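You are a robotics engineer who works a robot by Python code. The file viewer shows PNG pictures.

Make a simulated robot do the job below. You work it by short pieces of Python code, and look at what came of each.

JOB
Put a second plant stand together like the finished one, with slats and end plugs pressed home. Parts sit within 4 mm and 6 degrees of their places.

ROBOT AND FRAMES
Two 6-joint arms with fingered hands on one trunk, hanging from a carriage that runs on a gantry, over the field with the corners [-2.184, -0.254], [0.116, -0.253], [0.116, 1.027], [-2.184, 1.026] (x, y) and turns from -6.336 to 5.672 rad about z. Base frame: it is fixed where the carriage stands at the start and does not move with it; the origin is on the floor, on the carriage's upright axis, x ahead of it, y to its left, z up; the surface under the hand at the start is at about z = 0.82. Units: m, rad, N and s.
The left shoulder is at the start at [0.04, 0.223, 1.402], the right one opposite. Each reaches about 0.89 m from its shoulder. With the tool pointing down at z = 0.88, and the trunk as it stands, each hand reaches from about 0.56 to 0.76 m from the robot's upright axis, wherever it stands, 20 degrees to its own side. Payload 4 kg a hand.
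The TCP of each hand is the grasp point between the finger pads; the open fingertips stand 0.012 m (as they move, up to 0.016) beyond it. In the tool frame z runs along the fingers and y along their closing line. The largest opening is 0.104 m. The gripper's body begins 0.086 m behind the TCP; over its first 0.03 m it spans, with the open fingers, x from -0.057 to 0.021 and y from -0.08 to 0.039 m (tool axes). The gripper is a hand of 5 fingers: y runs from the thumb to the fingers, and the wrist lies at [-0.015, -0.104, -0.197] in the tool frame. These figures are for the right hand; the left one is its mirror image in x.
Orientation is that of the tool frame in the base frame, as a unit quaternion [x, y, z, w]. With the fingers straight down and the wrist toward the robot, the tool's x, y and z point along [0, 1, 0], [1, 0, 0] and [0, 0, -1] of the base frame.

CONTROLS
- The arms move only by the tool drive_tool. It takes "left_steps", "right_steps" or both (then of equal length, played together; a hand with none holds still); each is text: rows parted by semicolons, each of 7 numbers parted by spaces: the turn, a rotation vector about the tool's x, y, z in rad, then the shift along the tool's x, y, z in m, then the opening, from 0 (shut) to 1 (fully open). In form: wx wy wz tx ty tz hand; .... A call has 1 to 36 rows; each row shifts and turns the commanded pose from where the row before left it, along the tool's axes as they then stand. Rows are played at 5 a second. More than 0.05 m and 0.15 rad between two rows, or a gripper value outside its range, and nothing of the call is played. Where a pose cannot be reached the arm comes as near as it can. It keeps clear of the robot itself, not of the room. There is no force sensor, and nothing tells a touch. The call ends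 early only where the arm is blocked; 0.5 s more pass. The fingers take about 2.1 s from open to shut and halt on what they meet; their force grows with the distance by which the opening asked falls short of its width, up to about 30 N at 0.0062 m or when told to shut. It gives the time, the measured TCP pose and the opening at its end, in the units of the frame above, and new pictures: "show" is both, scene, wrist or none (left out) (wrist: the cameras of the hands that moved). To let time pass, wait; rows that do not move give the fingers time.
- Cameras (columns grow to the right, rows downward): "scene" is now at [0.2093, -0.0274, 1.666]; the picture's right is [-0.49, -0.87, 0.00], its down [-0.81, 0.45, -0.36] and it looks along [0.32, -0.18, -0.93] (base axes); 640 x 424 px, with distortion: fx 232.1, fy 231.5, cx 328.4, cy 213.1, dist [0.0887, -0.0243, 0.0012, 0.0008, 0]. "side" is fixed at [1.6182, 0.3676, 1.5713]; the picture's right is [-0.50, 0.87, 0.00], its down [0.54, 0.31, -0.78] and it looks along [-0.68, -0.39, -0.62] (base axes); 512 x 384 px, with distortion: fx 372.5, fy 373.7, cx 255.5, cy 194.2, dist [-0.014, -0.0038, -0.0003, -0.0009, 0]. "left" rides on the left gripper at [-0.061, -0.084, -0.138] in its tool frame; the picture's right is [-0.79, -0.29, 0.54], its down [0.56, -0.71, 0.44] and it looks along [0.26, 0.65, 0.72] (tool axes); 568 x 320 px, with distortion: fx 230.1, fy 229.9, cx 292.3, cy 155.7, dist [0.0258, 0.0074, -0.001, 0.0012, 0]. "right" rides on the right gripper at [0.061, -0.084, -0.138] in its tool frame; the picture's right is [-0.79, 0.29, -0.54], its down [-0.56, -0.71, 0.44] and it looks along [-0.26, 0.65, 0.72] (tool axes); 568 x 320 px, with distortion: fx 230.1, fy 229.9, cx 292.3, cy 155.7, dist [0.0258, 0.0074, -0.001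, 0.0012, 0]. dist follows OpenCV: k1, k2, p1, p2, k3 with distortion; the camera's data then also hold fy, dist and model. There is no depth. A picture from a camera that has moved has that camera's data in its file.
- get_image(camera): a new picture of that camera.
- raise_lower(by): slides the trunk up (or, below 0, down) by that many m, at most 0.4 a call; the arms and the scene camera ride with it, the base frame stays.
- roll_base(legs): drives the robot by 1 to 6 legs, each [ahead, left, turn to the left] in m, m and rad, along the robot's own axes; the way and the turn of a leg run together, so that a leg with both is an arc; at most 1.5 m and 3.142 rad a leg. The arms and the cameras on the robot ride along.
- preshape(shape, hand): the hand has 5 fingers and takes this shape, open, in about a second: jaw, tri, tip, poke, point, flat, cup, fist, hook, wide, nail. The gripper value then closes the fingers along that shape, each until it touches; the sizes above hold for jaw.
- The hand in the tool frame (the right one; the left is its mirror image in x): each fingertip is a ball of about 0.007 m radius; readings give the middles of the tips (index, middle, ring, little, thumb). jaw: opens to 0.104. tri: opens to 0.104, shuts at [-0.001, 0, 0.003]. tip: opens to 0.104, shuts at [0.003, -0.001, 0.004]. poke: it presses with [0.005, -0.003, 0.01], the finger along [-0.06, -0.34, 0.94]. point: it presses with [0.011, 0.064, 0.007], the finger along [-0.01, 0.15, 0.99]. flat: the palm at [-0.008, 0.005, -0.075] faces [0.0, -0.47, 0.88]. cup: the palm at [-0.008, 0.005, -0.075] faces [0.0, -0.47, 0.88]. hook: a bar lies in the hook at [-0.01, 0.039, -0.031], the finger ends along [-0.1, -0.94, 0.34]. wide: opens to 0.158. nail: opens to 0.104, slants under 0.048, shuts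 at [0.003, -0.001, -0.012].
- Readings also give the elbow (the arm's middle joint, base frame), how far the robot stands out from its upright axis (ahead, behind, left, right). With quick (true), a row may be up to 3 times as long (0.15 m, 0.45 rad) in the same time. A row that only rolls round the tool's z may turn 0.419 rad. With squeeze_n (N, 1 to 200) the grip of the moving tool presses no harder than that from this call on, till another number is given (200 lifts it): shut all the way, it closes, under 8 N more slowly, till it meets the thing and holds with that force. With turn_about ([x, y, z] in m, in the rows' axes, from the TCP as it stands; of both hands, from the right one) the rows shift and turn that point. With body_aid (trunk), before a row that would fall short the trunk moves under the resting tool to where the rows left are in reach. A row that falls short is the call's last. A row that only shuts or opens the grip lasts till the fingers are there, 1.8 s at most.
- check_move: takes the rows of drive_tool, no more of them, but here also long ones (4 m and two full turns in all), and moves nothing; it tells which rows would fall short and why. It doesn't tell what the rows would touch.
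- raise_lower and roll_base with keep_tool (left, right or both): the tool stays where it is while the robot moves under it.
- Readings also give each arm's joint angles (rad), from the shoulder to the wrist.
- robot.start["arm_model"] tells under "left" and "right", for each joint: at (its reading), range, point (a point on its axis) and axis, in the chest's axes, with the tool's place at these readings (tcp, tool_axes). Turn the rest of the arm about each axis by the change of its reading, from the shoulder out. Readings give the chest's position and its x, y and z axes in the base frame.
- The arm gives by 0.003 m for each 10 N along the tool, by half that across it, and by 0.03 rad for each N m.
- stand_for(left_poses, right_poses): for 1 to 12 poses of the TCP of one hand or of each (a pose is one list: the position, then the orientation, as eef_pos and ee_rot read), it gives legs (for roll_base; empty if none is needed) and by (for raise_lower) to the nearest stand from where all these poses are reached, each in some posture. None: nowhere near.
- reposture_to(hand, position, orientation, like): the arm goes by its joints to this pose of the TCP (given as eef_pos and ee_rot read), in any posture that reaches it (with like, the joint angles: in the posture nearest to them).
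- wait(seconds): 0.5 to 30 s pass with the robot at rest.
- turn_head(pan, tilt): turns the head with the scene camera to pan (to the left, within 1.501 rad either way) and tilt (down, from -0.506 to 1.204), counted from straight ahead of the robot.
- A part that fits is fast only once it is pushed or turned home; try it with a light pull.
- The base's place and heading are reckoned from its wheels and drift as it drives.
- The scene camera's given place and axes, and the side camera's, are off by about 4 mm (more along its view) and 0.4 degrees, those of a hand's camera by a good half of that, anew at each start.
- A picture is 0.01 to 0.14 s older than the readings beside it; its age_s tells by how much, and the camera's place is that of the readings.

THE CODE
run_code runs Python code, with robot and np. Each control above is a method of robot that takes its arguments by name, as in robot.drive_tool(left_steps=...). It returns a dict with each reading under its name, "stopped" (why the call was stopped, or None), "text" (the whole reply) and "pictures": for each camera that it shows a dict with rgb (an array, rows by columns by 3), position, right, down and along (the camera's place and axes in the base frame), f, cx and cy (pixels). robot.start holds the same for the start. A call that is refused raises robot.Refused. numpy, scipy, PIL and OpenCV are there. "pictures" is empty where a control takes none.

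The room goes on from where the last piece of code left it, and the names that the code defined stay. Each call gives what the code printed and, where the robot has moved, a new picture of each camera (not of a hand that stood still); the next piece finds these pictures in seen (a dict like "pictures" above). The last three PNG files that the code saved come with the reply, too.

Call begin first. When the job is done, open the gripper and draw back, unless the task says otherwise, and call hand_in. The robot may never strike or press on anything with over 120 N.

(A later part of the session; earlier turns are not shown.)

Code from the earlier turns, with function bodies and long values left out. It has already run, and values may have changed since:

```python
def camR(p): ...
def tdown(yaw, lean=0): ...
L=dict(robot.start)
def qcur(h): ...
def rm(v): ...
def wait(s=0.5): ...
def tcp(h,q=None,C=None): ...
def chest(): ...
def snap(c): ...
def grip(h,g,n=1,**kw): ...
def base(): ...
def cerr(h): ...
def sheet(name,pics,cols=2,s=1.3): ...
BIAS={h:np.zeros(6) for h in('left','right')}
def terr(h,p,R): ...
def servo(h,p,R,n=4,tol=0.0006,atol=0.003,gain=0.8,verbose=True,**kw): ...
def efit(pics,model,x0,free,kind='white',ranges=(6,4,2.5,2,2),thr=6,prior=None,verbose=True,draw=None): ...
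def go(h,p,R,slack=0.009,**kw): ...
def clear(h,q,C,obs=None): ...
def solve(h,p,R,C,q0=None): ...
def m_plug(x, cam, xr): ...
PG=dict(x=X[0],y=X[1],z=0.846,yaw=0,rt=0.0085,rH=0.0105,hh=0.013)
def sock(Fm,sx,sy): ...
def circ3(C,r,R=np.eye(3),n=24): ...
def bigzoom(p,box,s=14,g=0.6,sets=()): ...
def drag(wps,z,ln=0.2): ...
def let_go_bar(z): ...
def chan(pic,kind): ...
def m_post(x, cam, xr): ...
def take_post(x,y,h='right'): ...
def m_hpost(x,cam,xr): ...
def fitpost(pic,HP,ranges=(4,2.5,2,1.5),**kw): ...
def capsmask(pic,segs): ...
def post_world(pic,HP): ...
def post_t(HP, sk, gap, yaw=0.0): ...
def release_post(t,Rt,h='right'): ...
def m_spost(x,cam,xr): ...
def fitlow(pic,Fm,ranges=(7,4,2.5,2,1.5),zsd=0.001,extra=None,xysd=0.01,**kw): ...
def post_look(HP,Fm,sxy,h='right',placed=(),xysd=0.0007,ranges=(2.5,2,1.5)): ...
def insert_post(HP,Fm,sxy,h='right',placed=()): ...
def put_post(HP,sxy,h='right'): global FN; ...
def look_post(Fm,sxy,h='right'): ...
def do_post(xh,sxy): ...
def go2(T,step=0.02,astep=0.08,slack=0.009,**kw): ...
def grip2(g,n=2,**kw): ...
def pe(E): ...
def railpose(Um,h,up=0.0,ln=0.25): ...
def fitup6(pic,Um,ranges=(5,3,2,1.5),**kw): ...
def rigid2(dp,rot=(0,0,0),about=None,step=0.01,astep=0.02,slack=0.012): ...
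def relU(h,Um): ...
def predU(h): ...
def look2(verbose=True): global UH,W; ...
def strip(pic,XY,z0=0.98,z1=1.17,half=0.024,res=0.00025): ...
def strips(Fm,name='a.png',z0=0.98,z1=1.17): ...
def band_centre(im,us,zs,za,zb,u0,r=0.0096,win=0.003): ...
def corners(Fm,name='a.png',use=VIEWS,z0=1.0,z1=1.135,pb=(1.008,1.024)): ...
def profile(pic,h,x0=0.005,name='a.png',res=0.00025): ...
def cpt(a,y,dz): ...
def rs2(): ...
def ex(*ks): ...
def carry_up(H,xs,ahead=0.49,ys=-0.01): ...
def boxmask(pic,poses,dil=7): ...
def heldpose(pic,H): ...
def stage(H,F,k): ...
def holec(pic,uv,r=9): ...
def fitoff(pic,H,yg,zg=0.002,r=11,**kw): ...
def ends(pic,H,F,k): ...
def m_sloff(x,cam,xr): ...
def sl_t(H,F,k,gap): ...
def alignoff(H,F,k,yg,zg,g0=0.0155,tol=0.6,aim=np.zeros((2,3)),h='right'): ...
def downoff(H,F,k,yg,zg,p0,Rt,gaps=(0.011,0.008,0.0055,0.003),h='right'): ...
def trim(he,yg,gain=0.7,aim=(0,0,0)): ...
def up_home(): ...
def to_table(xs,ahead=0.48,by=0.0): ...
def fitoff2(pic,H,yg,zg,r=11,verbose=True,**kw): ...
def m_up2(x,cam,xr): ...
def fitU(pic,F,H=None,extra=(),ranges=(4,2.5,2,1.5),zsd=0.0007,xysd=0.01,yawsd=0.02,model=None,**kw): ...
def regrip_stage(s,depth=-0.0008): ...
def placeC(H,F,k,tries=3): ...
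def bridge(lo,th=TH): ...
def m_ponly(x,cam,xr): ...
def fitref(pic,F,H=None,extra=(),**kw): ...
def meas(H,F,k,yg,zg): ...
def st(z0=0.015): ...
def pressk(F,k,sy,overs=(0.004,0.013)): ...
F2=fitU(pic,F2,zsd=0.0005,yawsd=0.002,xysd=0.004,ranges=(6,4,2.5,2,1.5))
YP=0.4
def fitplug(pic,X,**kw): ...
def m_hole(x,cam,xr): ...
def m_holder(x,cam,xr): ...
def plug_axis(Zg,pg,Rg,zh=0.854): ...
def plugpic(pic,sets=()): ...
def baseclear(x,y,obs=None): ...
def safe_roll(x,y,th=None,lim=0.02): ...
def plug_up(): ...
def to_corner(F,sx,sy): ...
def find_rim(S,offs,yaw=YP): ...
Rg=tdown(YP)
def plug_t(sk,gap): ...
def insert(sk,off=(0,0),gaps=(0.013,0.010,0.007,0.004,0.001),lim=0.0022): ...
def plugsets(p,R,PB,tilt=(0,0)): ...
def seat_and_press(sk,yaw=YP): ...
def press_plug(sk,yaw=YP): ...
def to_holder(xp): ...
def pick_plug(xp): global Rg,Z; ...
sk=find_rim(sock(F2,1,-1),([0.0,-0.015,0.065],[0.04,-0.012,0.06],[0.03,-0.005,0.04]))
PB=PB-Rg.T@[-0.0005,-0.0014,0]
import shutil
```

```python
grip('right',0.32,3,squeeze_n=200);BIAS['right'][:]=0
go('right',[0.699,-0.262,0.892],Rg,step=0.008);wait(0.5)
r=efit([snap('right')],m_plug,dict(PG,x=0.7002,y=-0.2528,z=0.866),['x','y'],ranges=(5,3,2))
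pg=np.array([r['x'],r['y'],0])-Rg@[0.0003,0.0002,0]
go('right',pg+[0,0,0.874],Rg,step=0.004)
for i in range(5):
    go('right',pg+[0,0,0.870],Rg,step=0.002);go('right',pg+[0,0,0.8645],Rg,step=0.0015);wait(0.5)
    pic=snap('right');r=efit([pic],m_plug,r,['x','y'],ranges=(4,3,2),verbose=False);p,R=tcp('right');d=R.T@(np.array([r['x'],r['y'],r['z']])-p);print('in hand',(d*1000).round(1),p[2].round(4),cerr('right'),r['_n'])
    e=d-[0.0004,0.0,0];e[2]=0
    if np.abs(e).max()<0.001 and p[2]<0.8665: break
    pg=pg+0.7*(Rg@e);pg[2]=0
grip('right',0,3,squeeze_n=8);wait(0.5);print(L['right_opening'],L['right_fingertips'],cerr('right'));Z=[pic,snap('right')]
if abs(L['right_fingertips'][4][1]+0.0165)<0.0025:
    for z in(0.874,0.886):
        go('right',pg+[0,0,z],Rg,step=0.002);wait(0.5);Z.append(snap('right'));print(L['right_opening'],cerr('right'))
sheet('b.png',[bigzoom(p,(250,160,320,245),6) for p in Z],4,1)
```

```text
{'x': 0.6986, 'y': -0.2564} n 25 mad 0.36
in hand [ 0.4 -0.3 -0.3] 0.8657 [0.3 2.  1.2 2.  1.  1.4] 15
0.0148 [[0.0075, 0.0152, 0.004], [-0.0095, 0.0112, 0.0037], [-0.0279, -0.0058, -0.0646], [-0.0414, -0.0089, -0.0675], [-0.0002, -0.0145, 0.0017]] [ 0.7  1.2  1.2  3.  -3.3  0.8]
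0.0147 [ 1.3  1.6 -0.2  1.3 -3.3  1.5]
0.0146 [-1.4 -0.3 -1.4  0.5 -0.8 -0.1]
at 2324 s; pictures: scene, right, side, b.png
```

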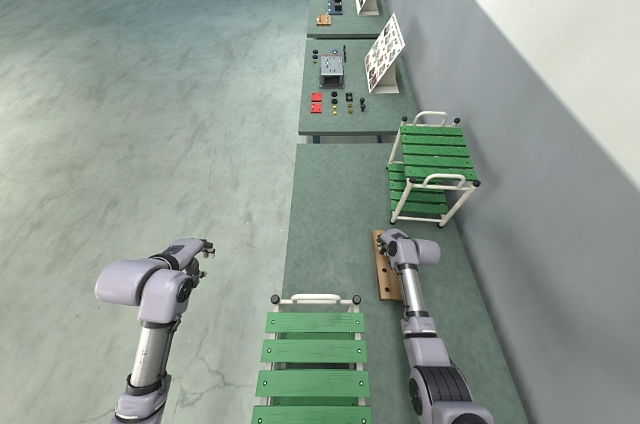

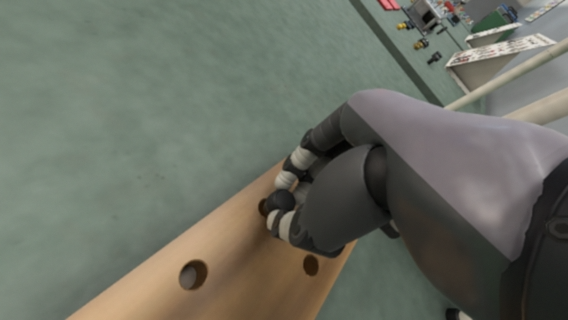

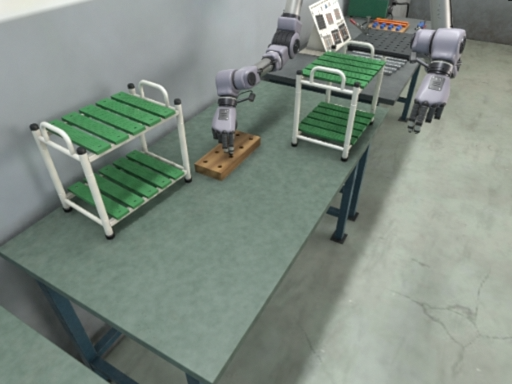

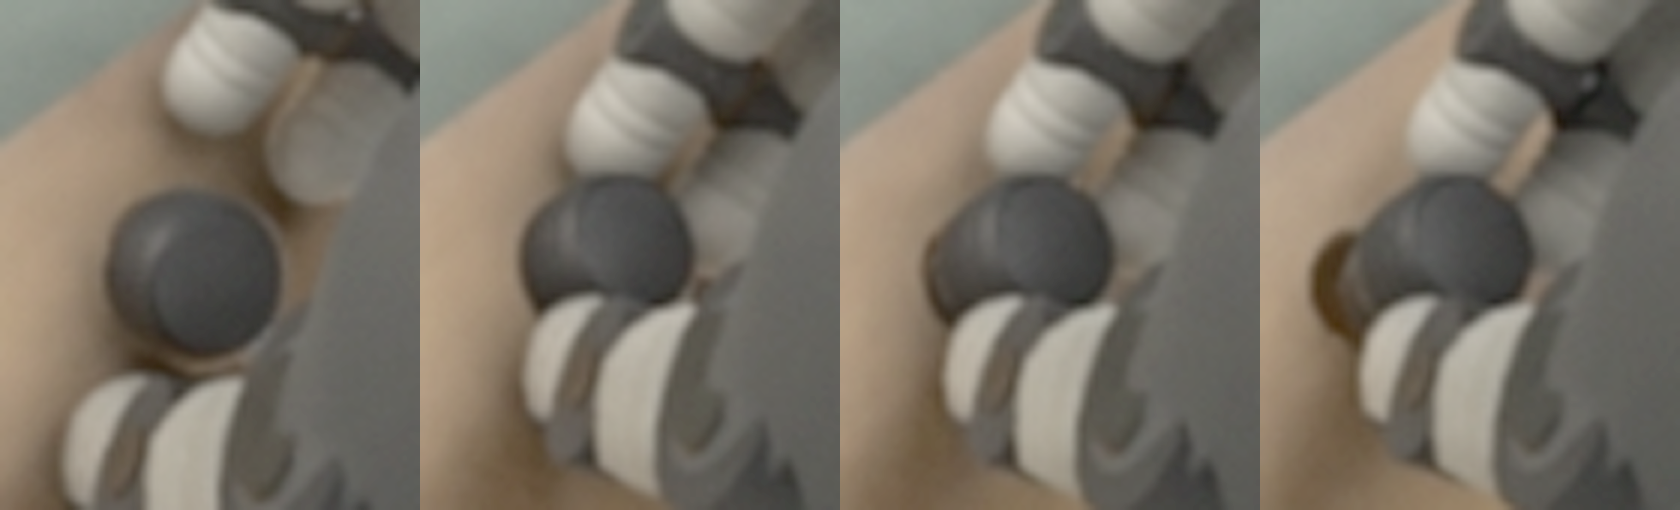

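```python
def to_corner(F,sx,sy):
    S=sock(F,sx,sy);b=base();bx=min(S[0]-0.50,-0.04)
    if b[0]>-0.03: safe_roll(-0.04,b[1])
    safe_roll(base()[0],S[1]+0.25);safe_roll(bx,S[1]+0.25);print(L['right_opening'])
    for z in(1.16,1.112):
        q,ok=solve('right',[S[0],S[1],z],tdown(YP),chest(),qcur('right'))[:2];print(ok,q.round(2),clear('right',q,chest(),ex('stand','table')))
plug_up();to_corner(F2,-1,1)
sk=find_rim(sock(F2,-1,1),([0.0,-0.015,0.065],[0.04,-0.012,0.06],[0.03,-0.005,0.04]));sk[2]=1.0987
PB=np.array([-0.0005,0.0012,0.012])
g=insert(sk)
```

```text
chest [0.11, -0.0405, 1.5986]
0.0145
roll clear (0.158, 'stand')
base [-0.0405 -0.0421 -0.0095] [-0.0407, -0.0396, -0.01]
roll clear (0.068, 'hnear')
base [-0.0416  0.3405 -0.0084] [-0.0427, 0.3408, -0.008]
roll clear (0.073, 'hnear')
base [-0.3451  0.3405 -0.0051] [-0.3461, 0.3375, -0.003]
0.015
True [ 0.13  0.07  1.89  0.31 -1.41 -0.35] (0.061, 'hnear')
True [ 0.1   0.06  1.77  0.31 -1.27 -0.39] (0.015, 'hnear')
{'x': 0.156, 'y': 0.0908} n 36 mad 0.11
{'x': 0.1561, 'y': 0.0906} n 38 mad 0.13
{'x': 0.1562, 'y': 0.0909} n 37 mad 0.12
{'x': 0.1566, 'y': 0.0907, 'z': 1.0981} n 113 mad 0.16
{'x': 0.1561, 'y': 0.0908} n 112 mad 0.18
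0.013 [ 0.4  0.6  0.7  0.7 -2.3  1.4] 0.0131
0.01 [ 0.4  0.1  1.9  0.2 -3.6  1.1] 0.0132
0.007 [ 1.8  0.9  3.6  2.4 -1.5  0.5] 0.0134
at 2349 s; pictures: scene, right, left, side, a.png, b.png
```

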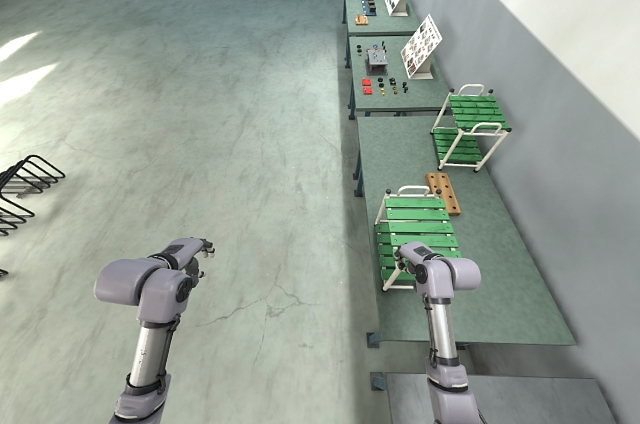

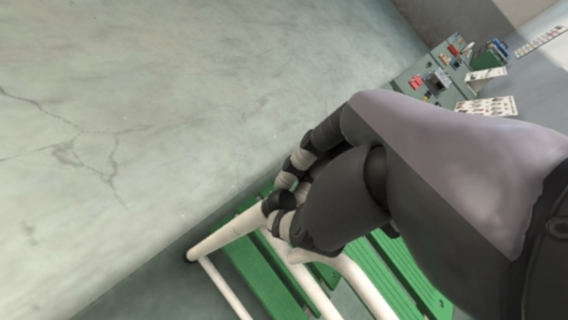

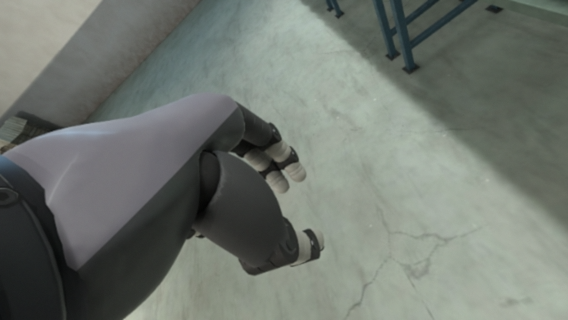

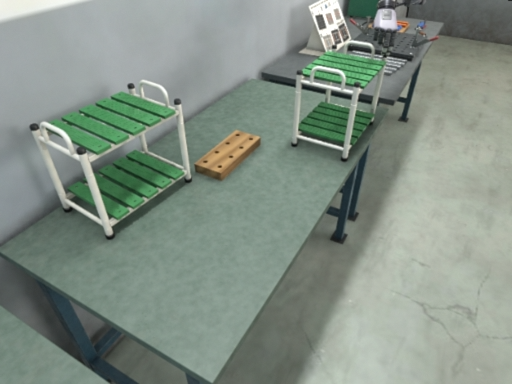

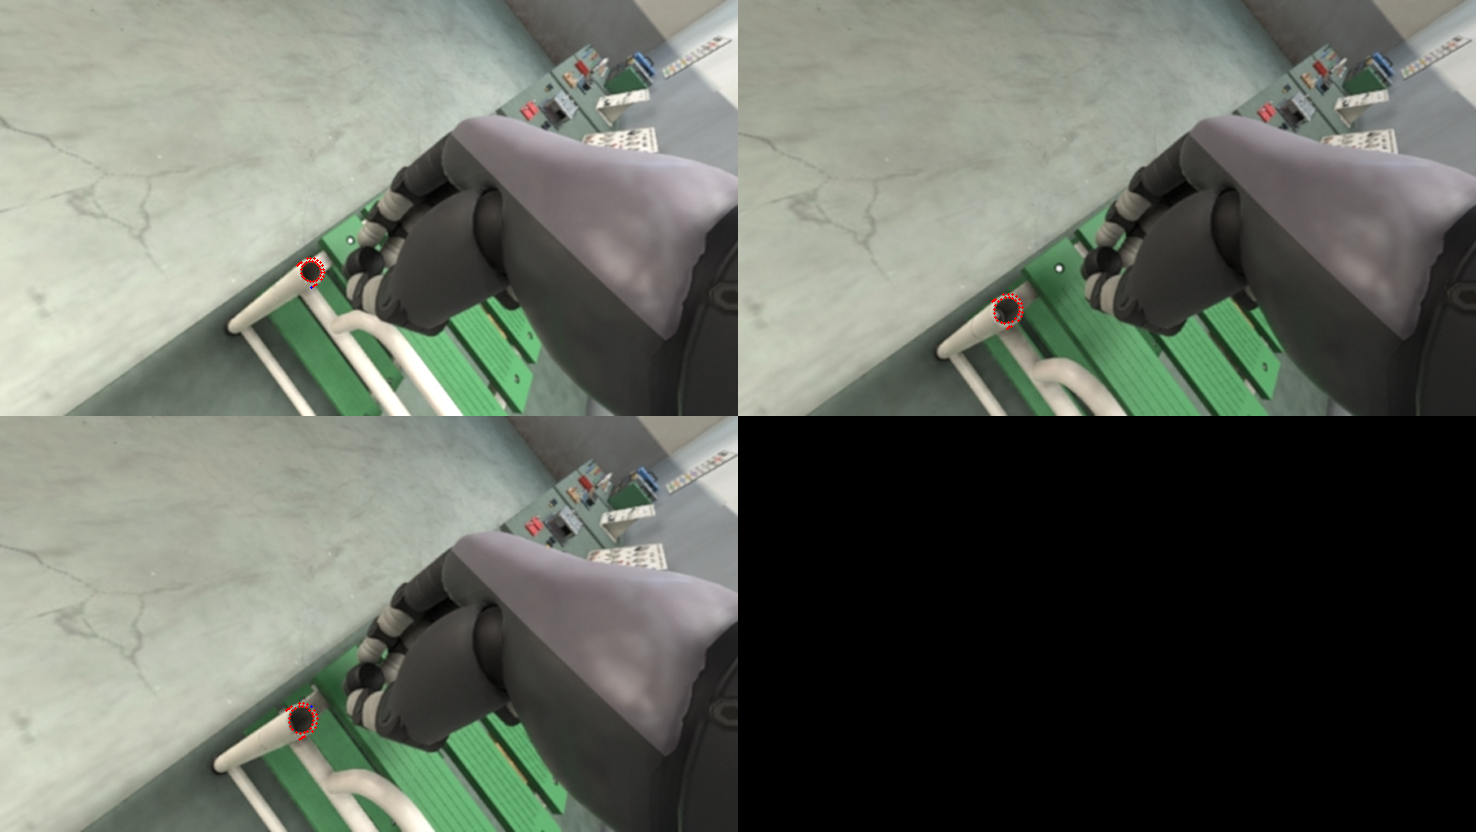

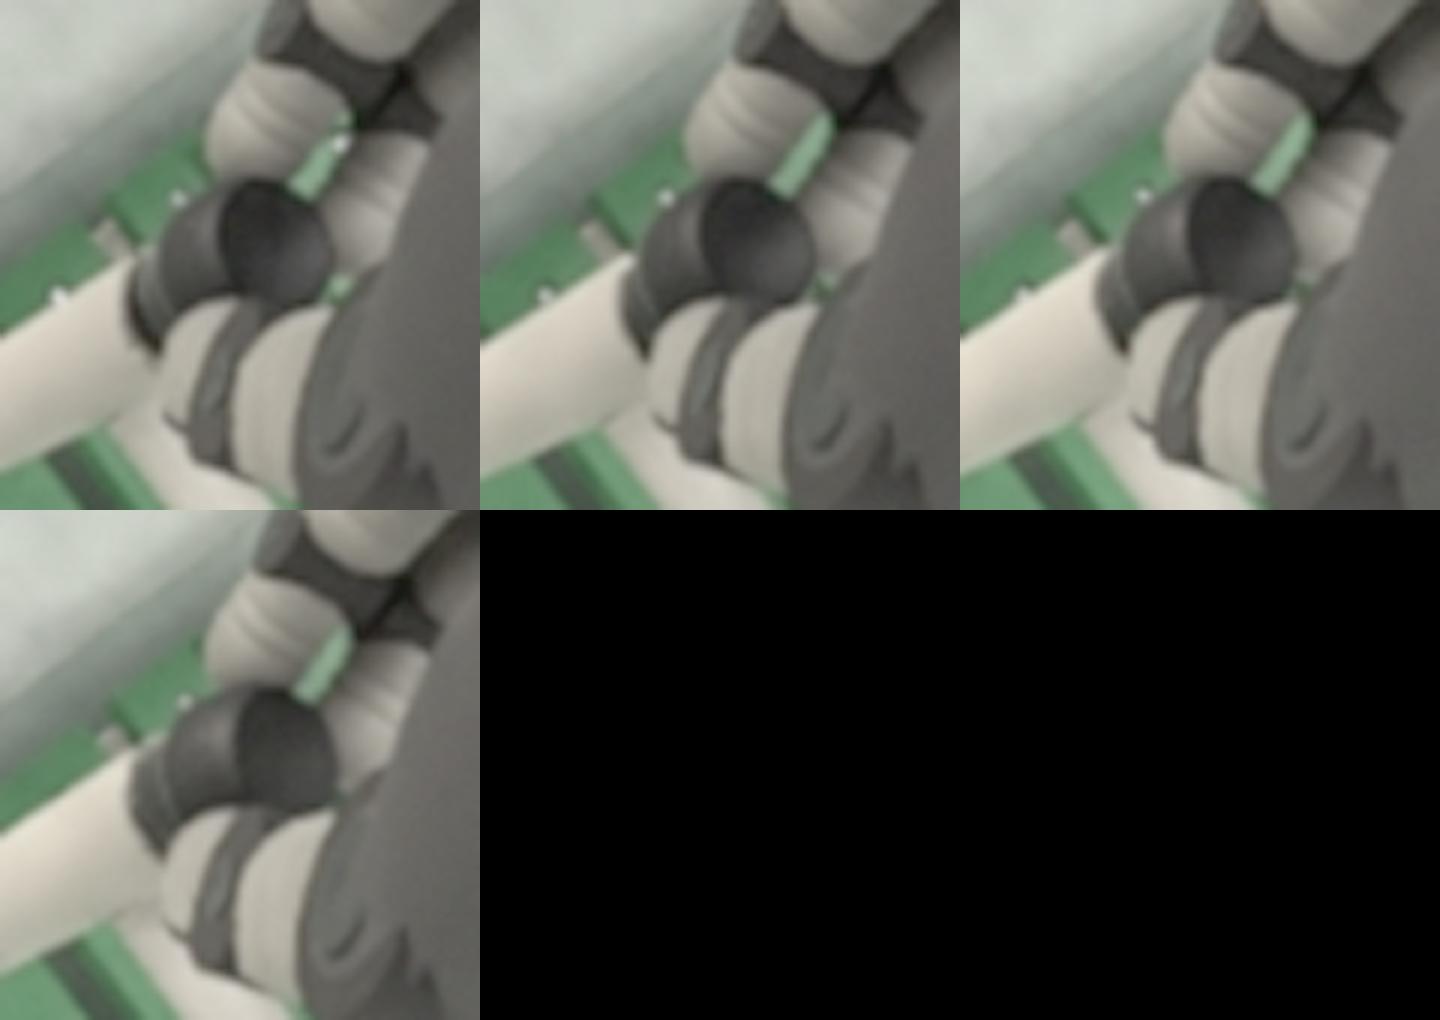

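```python
go('right',plug_t(sk,0.016),Rg,step=0.002);wait(0.5);pic=snap('right');pic['_R']=camR(pic);p,R=pic['tcp'];print(L['right_opening'],L['right_fingertips'],(terr('right',plug_t(sk,0.016),Rg)*1000).round(1))
def plugsets2(p,R,top,tilt):
    Rl=R@rm(np.array([tilt[0],tilt[1],0.]));c=p+R@top
    return [(circ3(c,0.0082,Rl,30),(255,255,0)),(circ3(c+Rl@[0,0,0.0117],0.0095,Rl,30),(0,255,0)),(circ3(c+Rl@[0,0,0.0235],0.0062,Rl,30),(0,255,255))]
im1=bigzoom(pic,(245,180,305,240),12,sets=plugsets2(p,R,[-0.001,0.001,0.0003],(0,0.15))+[(circ3(sk,0.0075),(255,0,0))]);im2=bigzoom(pic,(245,180,305,240),12)
sheet('b.png',[im1,im2],2,1)
```

```text
0.013 [[0.0071, 0.0148, 0.0041], [-0.0105, 0.0104, 0.0048], [-0.0264, -0.0044, -0.066], [-0.0435, -0.0071, -0.0698], [-0.0002, -0.0153, 0.0035]] [-0.3  0.8 -0.8  3.2  4.5  0.8]
at 2351 s; pictures: scene, right, side, b.png
```

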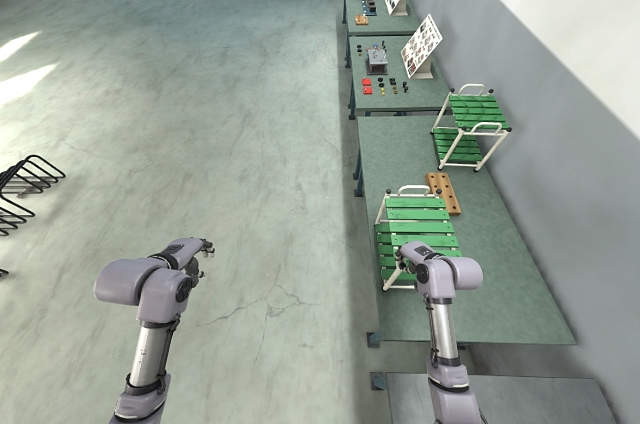

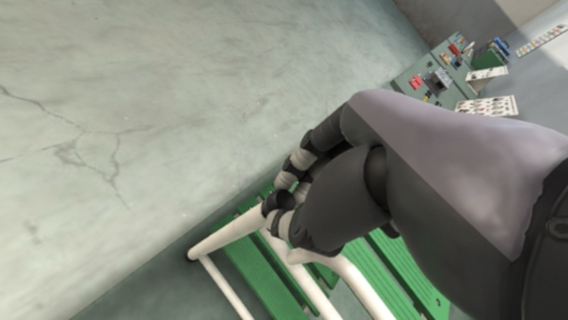

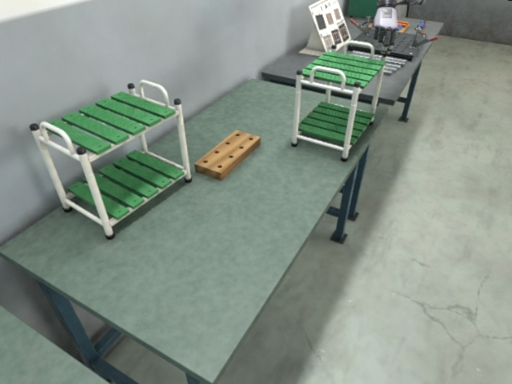

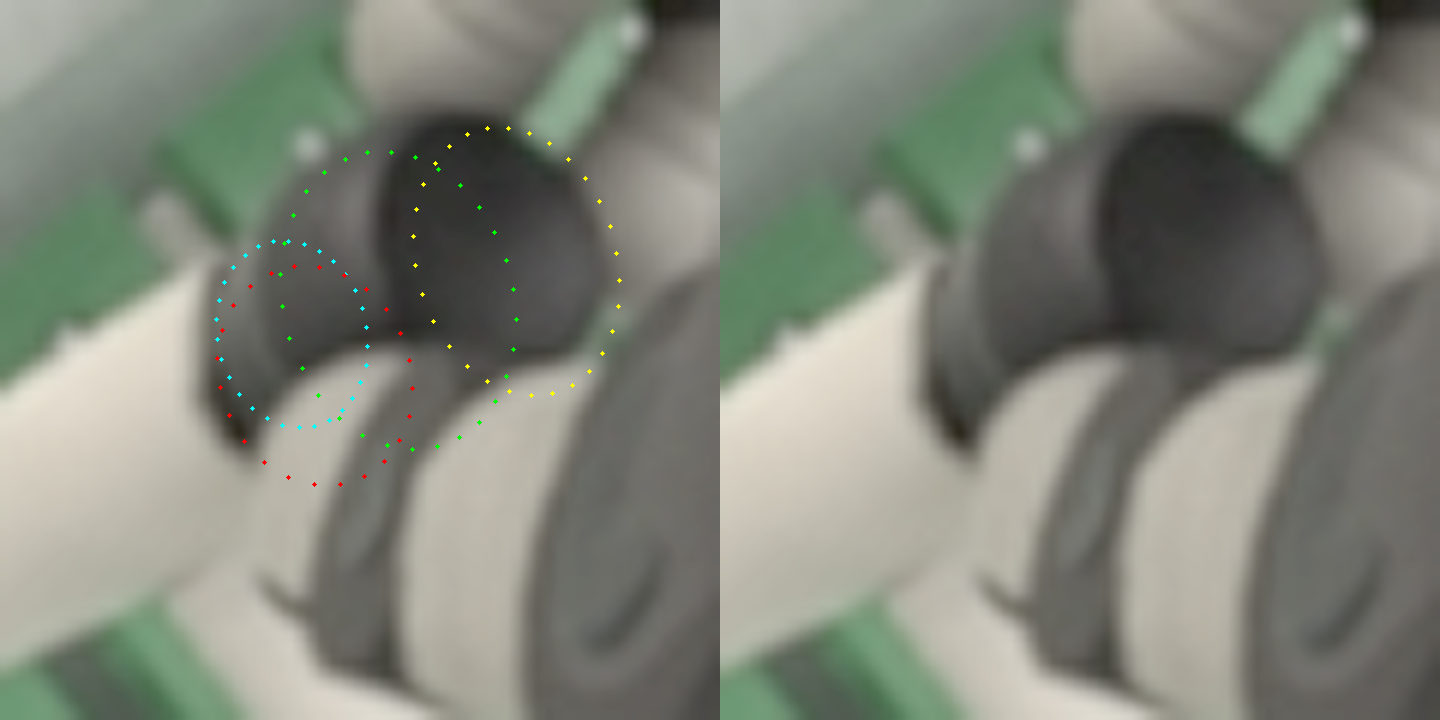

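```python
PB=np.array([0.002,0.0017,0.012])
g=insert(sk,lim=0.0018)
```

```text
0.013 [-0.4  0.5 -0.1  0.7  3.4  0.9] 0.0128
0.01 [ 0.2 -0.5  1.5  1.5  2.4  1.3] 0.0128
0.007 [-1.1 -0.3 -0.1  0.3  5.7  1.4] 0.0138
0.004 [0.7 1.2 1.3 1.5 4.1 1.1] 0.0139
0.001 [0.7 0.4 0.5 2.2 3.6 2.1] 0.0149
at 2360 s; pictures: scene, right, side, b.png
```

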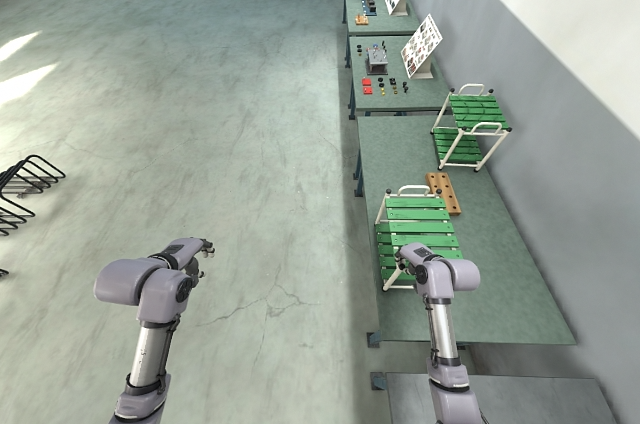

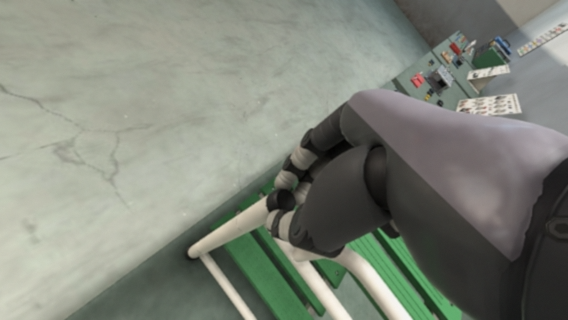

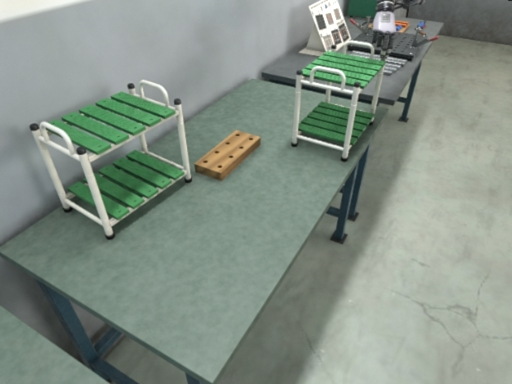

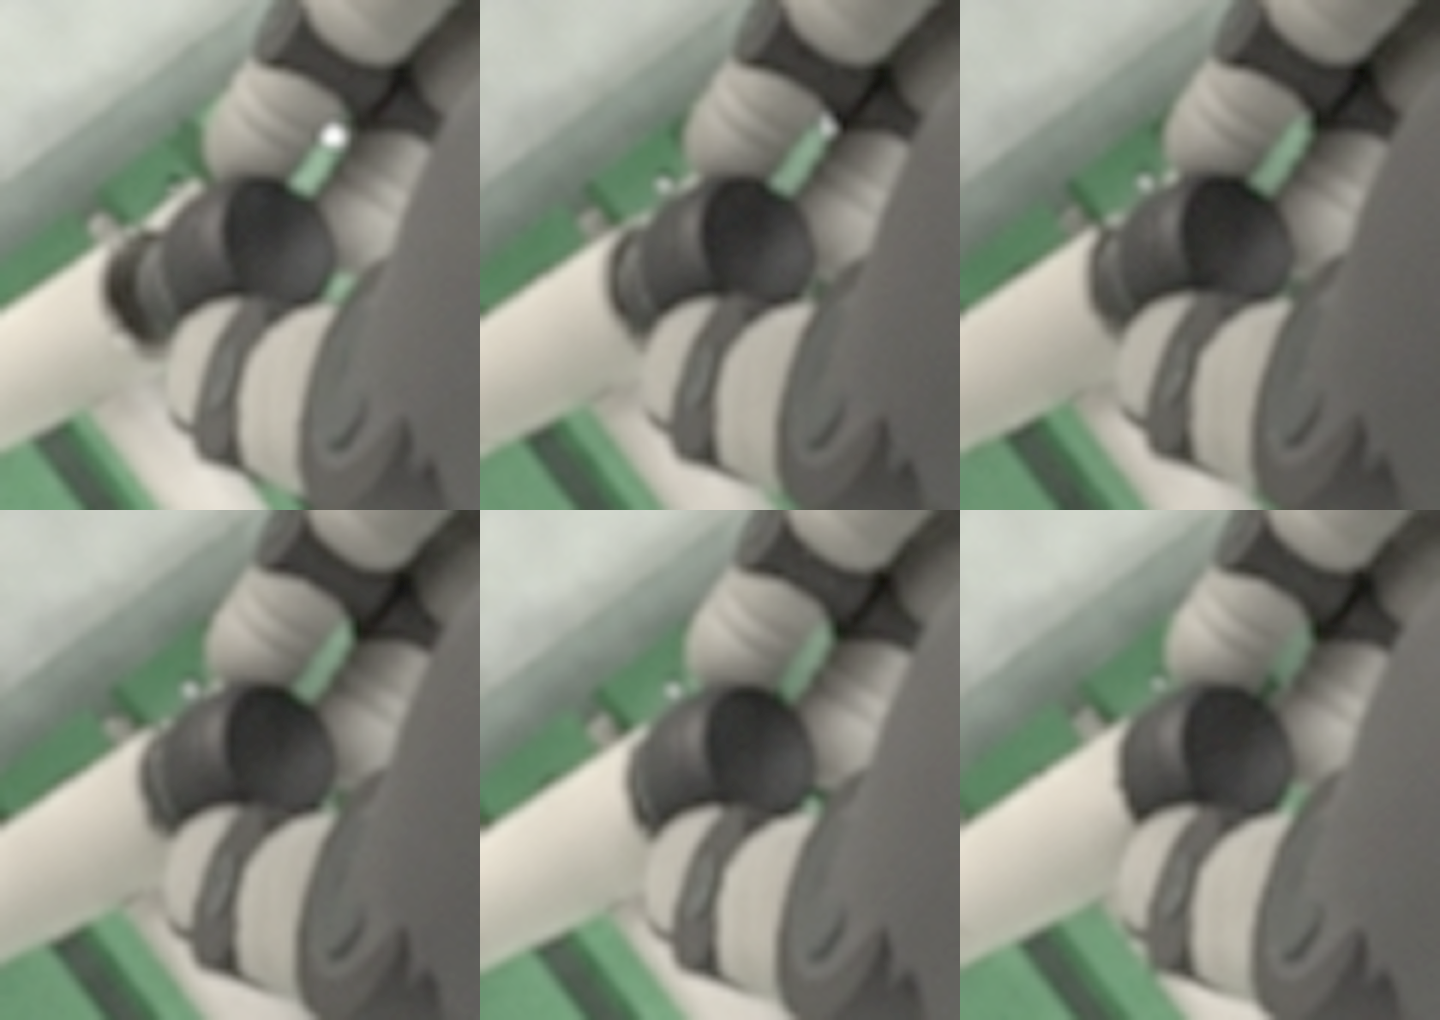

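```python
seat_and_press(sk)
shutil.copy('b.png','c.png')
p=tcp('right')[0];go('right',[p[0],p[1],1.187],tdown(YP),step=0.015);BIAS['right'][:]=0
grip('right',0.28,2)
b=base();S=sock(F2,-1,-1);safe_roll(b[0],S[1]+0.25)
r=dict(PG,x=S[0],y=S[1],z=1.0987+0.0117)
for d in([0,-0.012,0.06],[0.0,-0.005,0.035]):
    go('right',np.array([r['x'],r['y'],r['z']])+d,tdown(YP),step=0.012);wait(0.5)
    r=efit([snap('right')],m_plug,r,['x','y'],ranges=(7,4,3,2),draw='a.png')
```

```text
seat [0.7 0.2 0.9 0.6 1.7 0.4]
{'x': 0.1569, 'y': 0.0898} n 20 mad 0.34
 over 3 pos [ 1.1 -0.7  2.4 -0.4 -8.4  0.3] tips z [0.0043, 0.0026, -0.0653, -0.0697, 0.0013]
 over 8 pos [  1.2  -0.4   1.    2.  -13.5   1.3] tips z [0.0043, 0.0026, -0.0653, -0.0697, 0.002]
 over 13 pos [  1.5  -0.2   0.3   2.3 -19.5  -0.4] tips z [0.0031, 0.0014, -0.0653, -0.0697, 0.002]
0.0002 [[0.0061, 0.0028, 0.0042], [-0.0102, -0.0009, 0.0014], [-0.027, -0.0049, -0.0653], [-0.043, -0.0068, -0.0697], [-0.0006, -0.0019, 0.0005]]
roll clear (0.081, 'hnear')
base [-0.346   0.1372  0.0026] [-0.3453, 0.1348, 0.002]
{'x': 0.1543, 'y': -0.1084} n 25 mad 0.20
{'x': 0.1533, 'y': -0.1083} n 22 mad 0.15
at 2388 s; pictures: scene, right, left, side, b.png, c.png, a.png
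```

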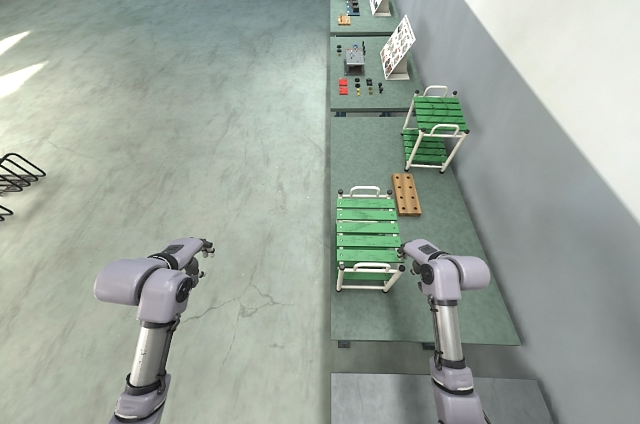

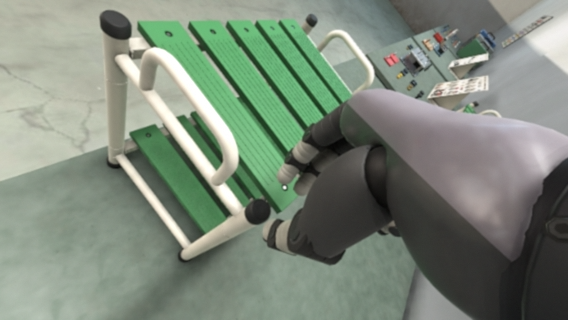

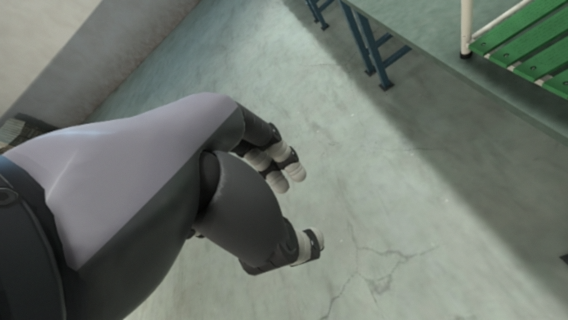

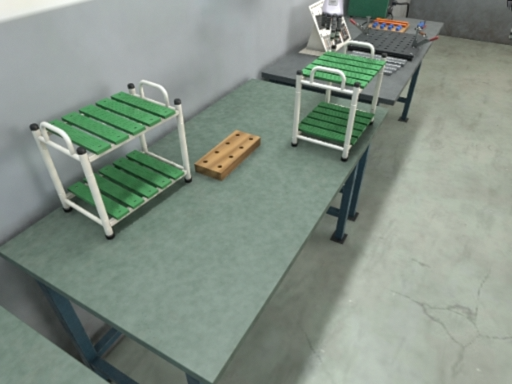

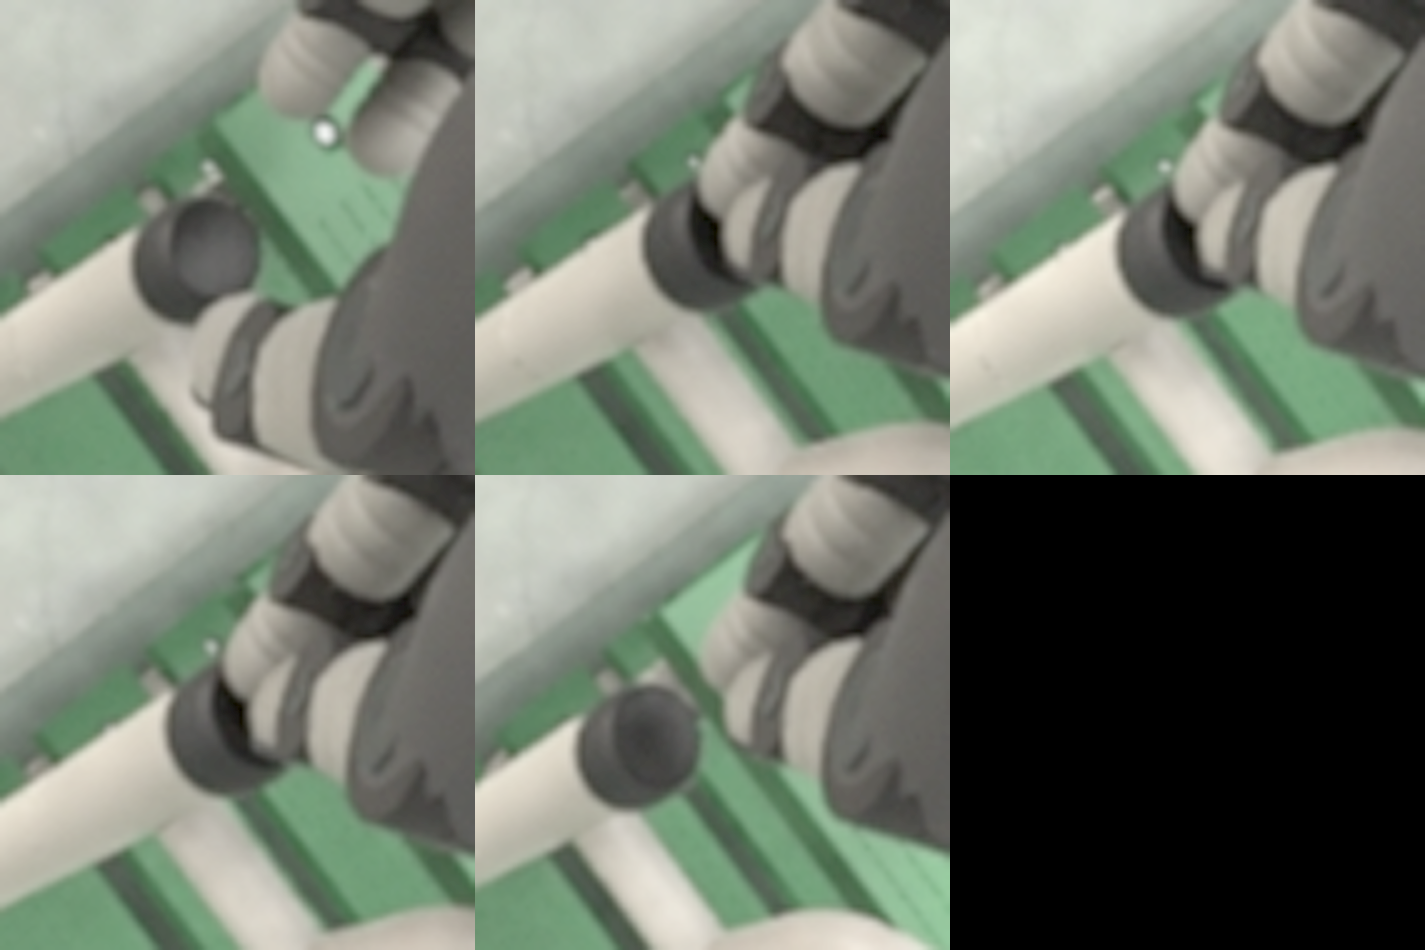

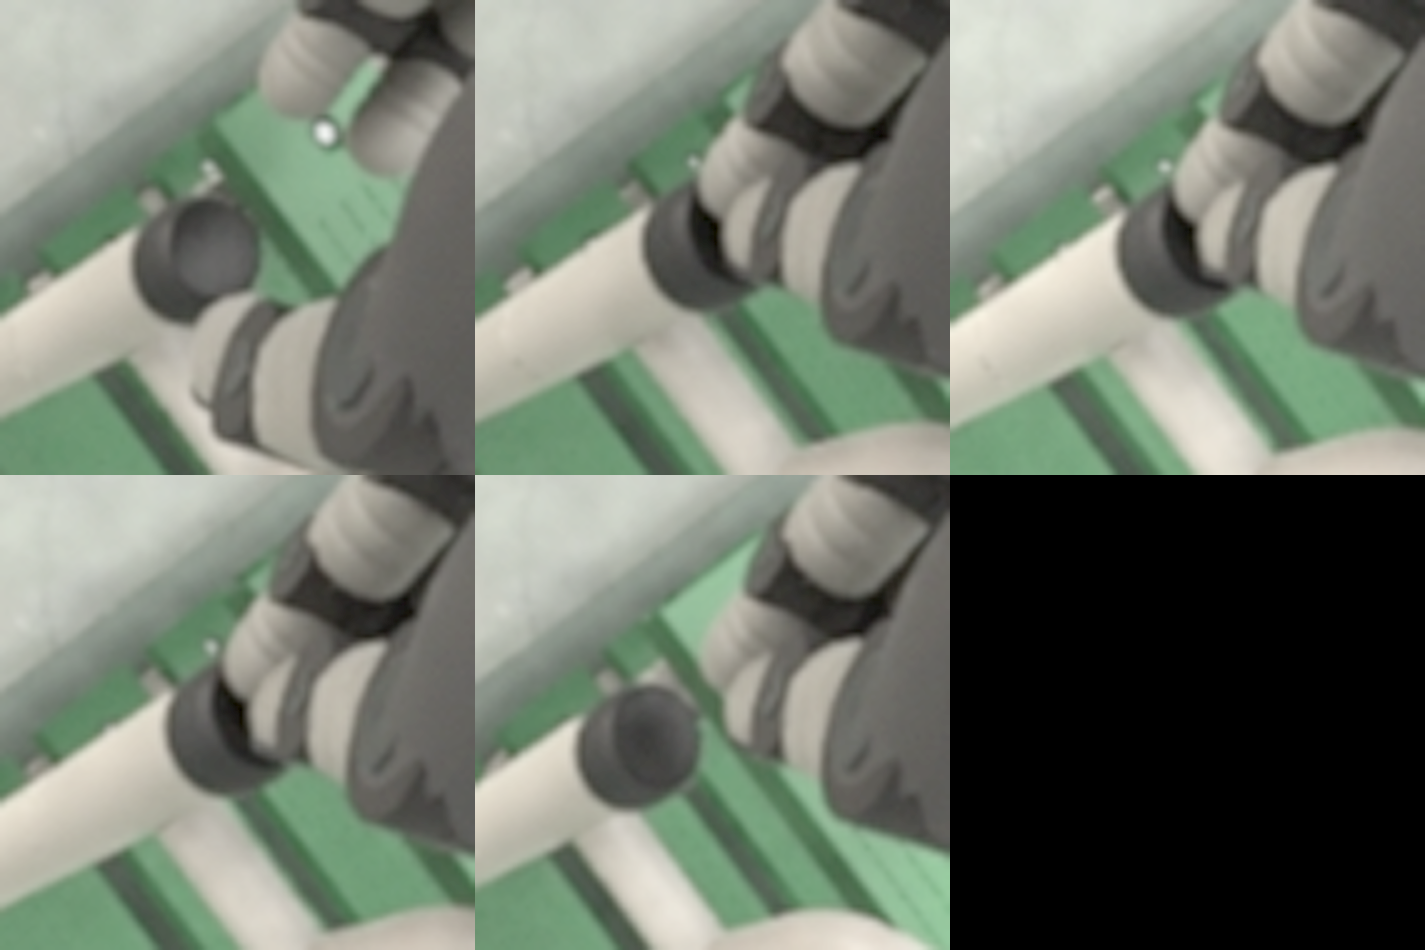

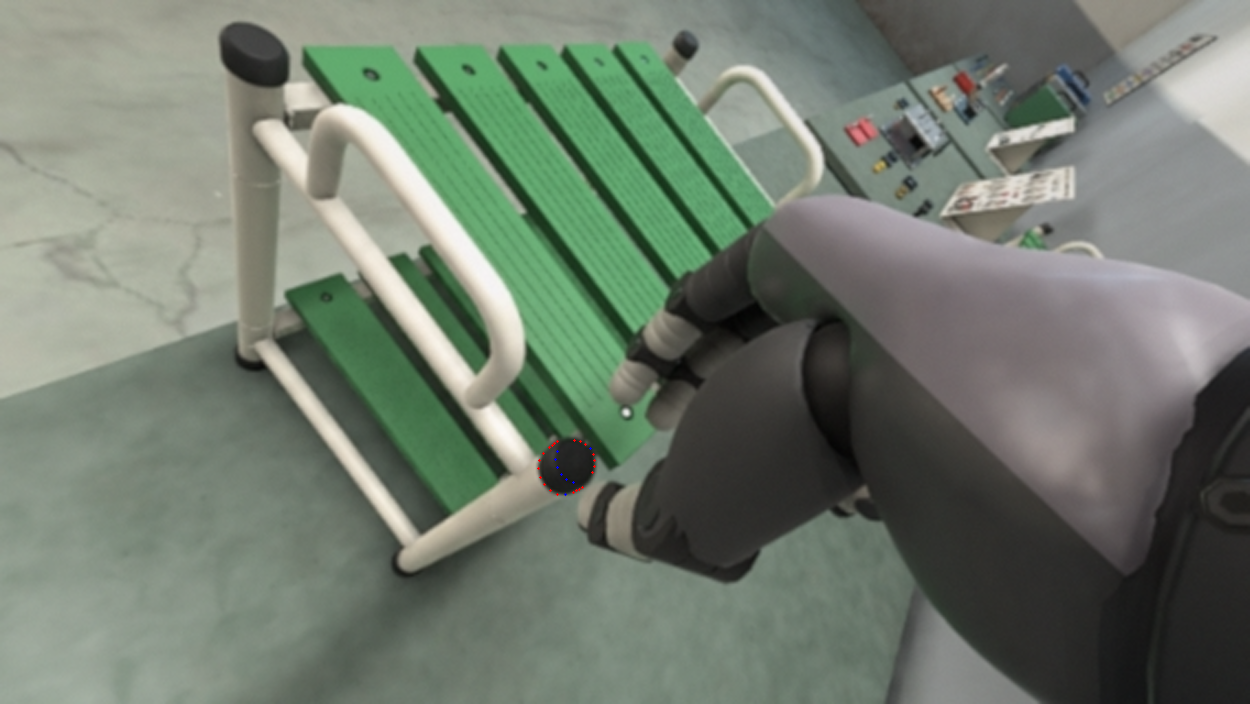

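```python
sk=np.array([r['x'],r['y'],1.0987])
press_plug(sk)
def pulltest(sk,name='a.png'):
    Rg=tdown(YP);grip('right',0.30,3,squeeze_n=200)
    top=sk+[0,0,0.0117];pg=top-[0,0,0.0025]-Rg@[0.0003,-0.0005,0]
    go('right',pg+[0,0,0.025],Rg,step=0.01);servo('right',pg+[0,0,0.004],Rg,n=2,gain=0.6,tol=0.0008,atol=0.01,step=0.005,verbose=False)
    go('right',pg,Rg,step=0.002);grip('right',0,3,squeeze_n=15);wait(0.5)
    Q=[snap('right')];S=[snap('side')];print('grip',L['right_opening'],cerr('right'))
    for up in(0.003,0.006):
        go('right',pg+[0,0,up],Rg,step=0.0015);wait(0.5);Q.append(snap('right'));S.append(snap('side'));print(up,L['right_opening'],(terr('right',pg,Rg)*1000).round(1))
    go('right',pg,Rg,step=0.0015);wait(0.5);Q.append(snap('right'))
    grip('right',0.30,2,squeeze_n=200);go('right',pg+[0,0,0.035],Rg,step=0.006);BIAS['right'][:]=0
    sheet(name,[bigzoom(p,(150,160,320,300),4) for p in Q],2,1);return Q,S
Q,S=pulltest(sk)
```

```text
{'x': 0.1533, 'y': -0.1082} n 22 mad 0.15
 over 3 pos [ 0.1  0.1  1.5  5.2 -7.   0.9] tips z [0.0041, 0.0034, -0.0615, -0.0664, 0.0012]
 over 8 pos [  0.7  -0.6   2.1   5.7 -13.8  -0.1] tips z [0.0047, 0.0034, -0.0607, -0.0662, 0.0019]
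 over 13 pos [  0.8   0.9   0.6   7.8 -16.8  -0.7] tips z [0.0052, 0.0034, -0.0607, -0.0655, 0.0012]
0.0 [[0.0059, 0.0076, 0.0052], [-0.01, -0.0005, 0.0024], [-0.0272, -0.0051, -0.0632], [-0.0429, -0.008, -0.0688], [0.0005, 0.0008, 0.001]]
grip 0.0122 [-0.2 -0.4 -1.4 -4.9  1.1  1.7]
0.003 0.012 [-0.4  0.7  1.4 -3.4  3.3  0.9]
0.006 0.012 [-0.5  1.   3.5 -2.5  5.7  0.7]
at 2419 s; pictures: scene, right, side, b.png, a.png
```

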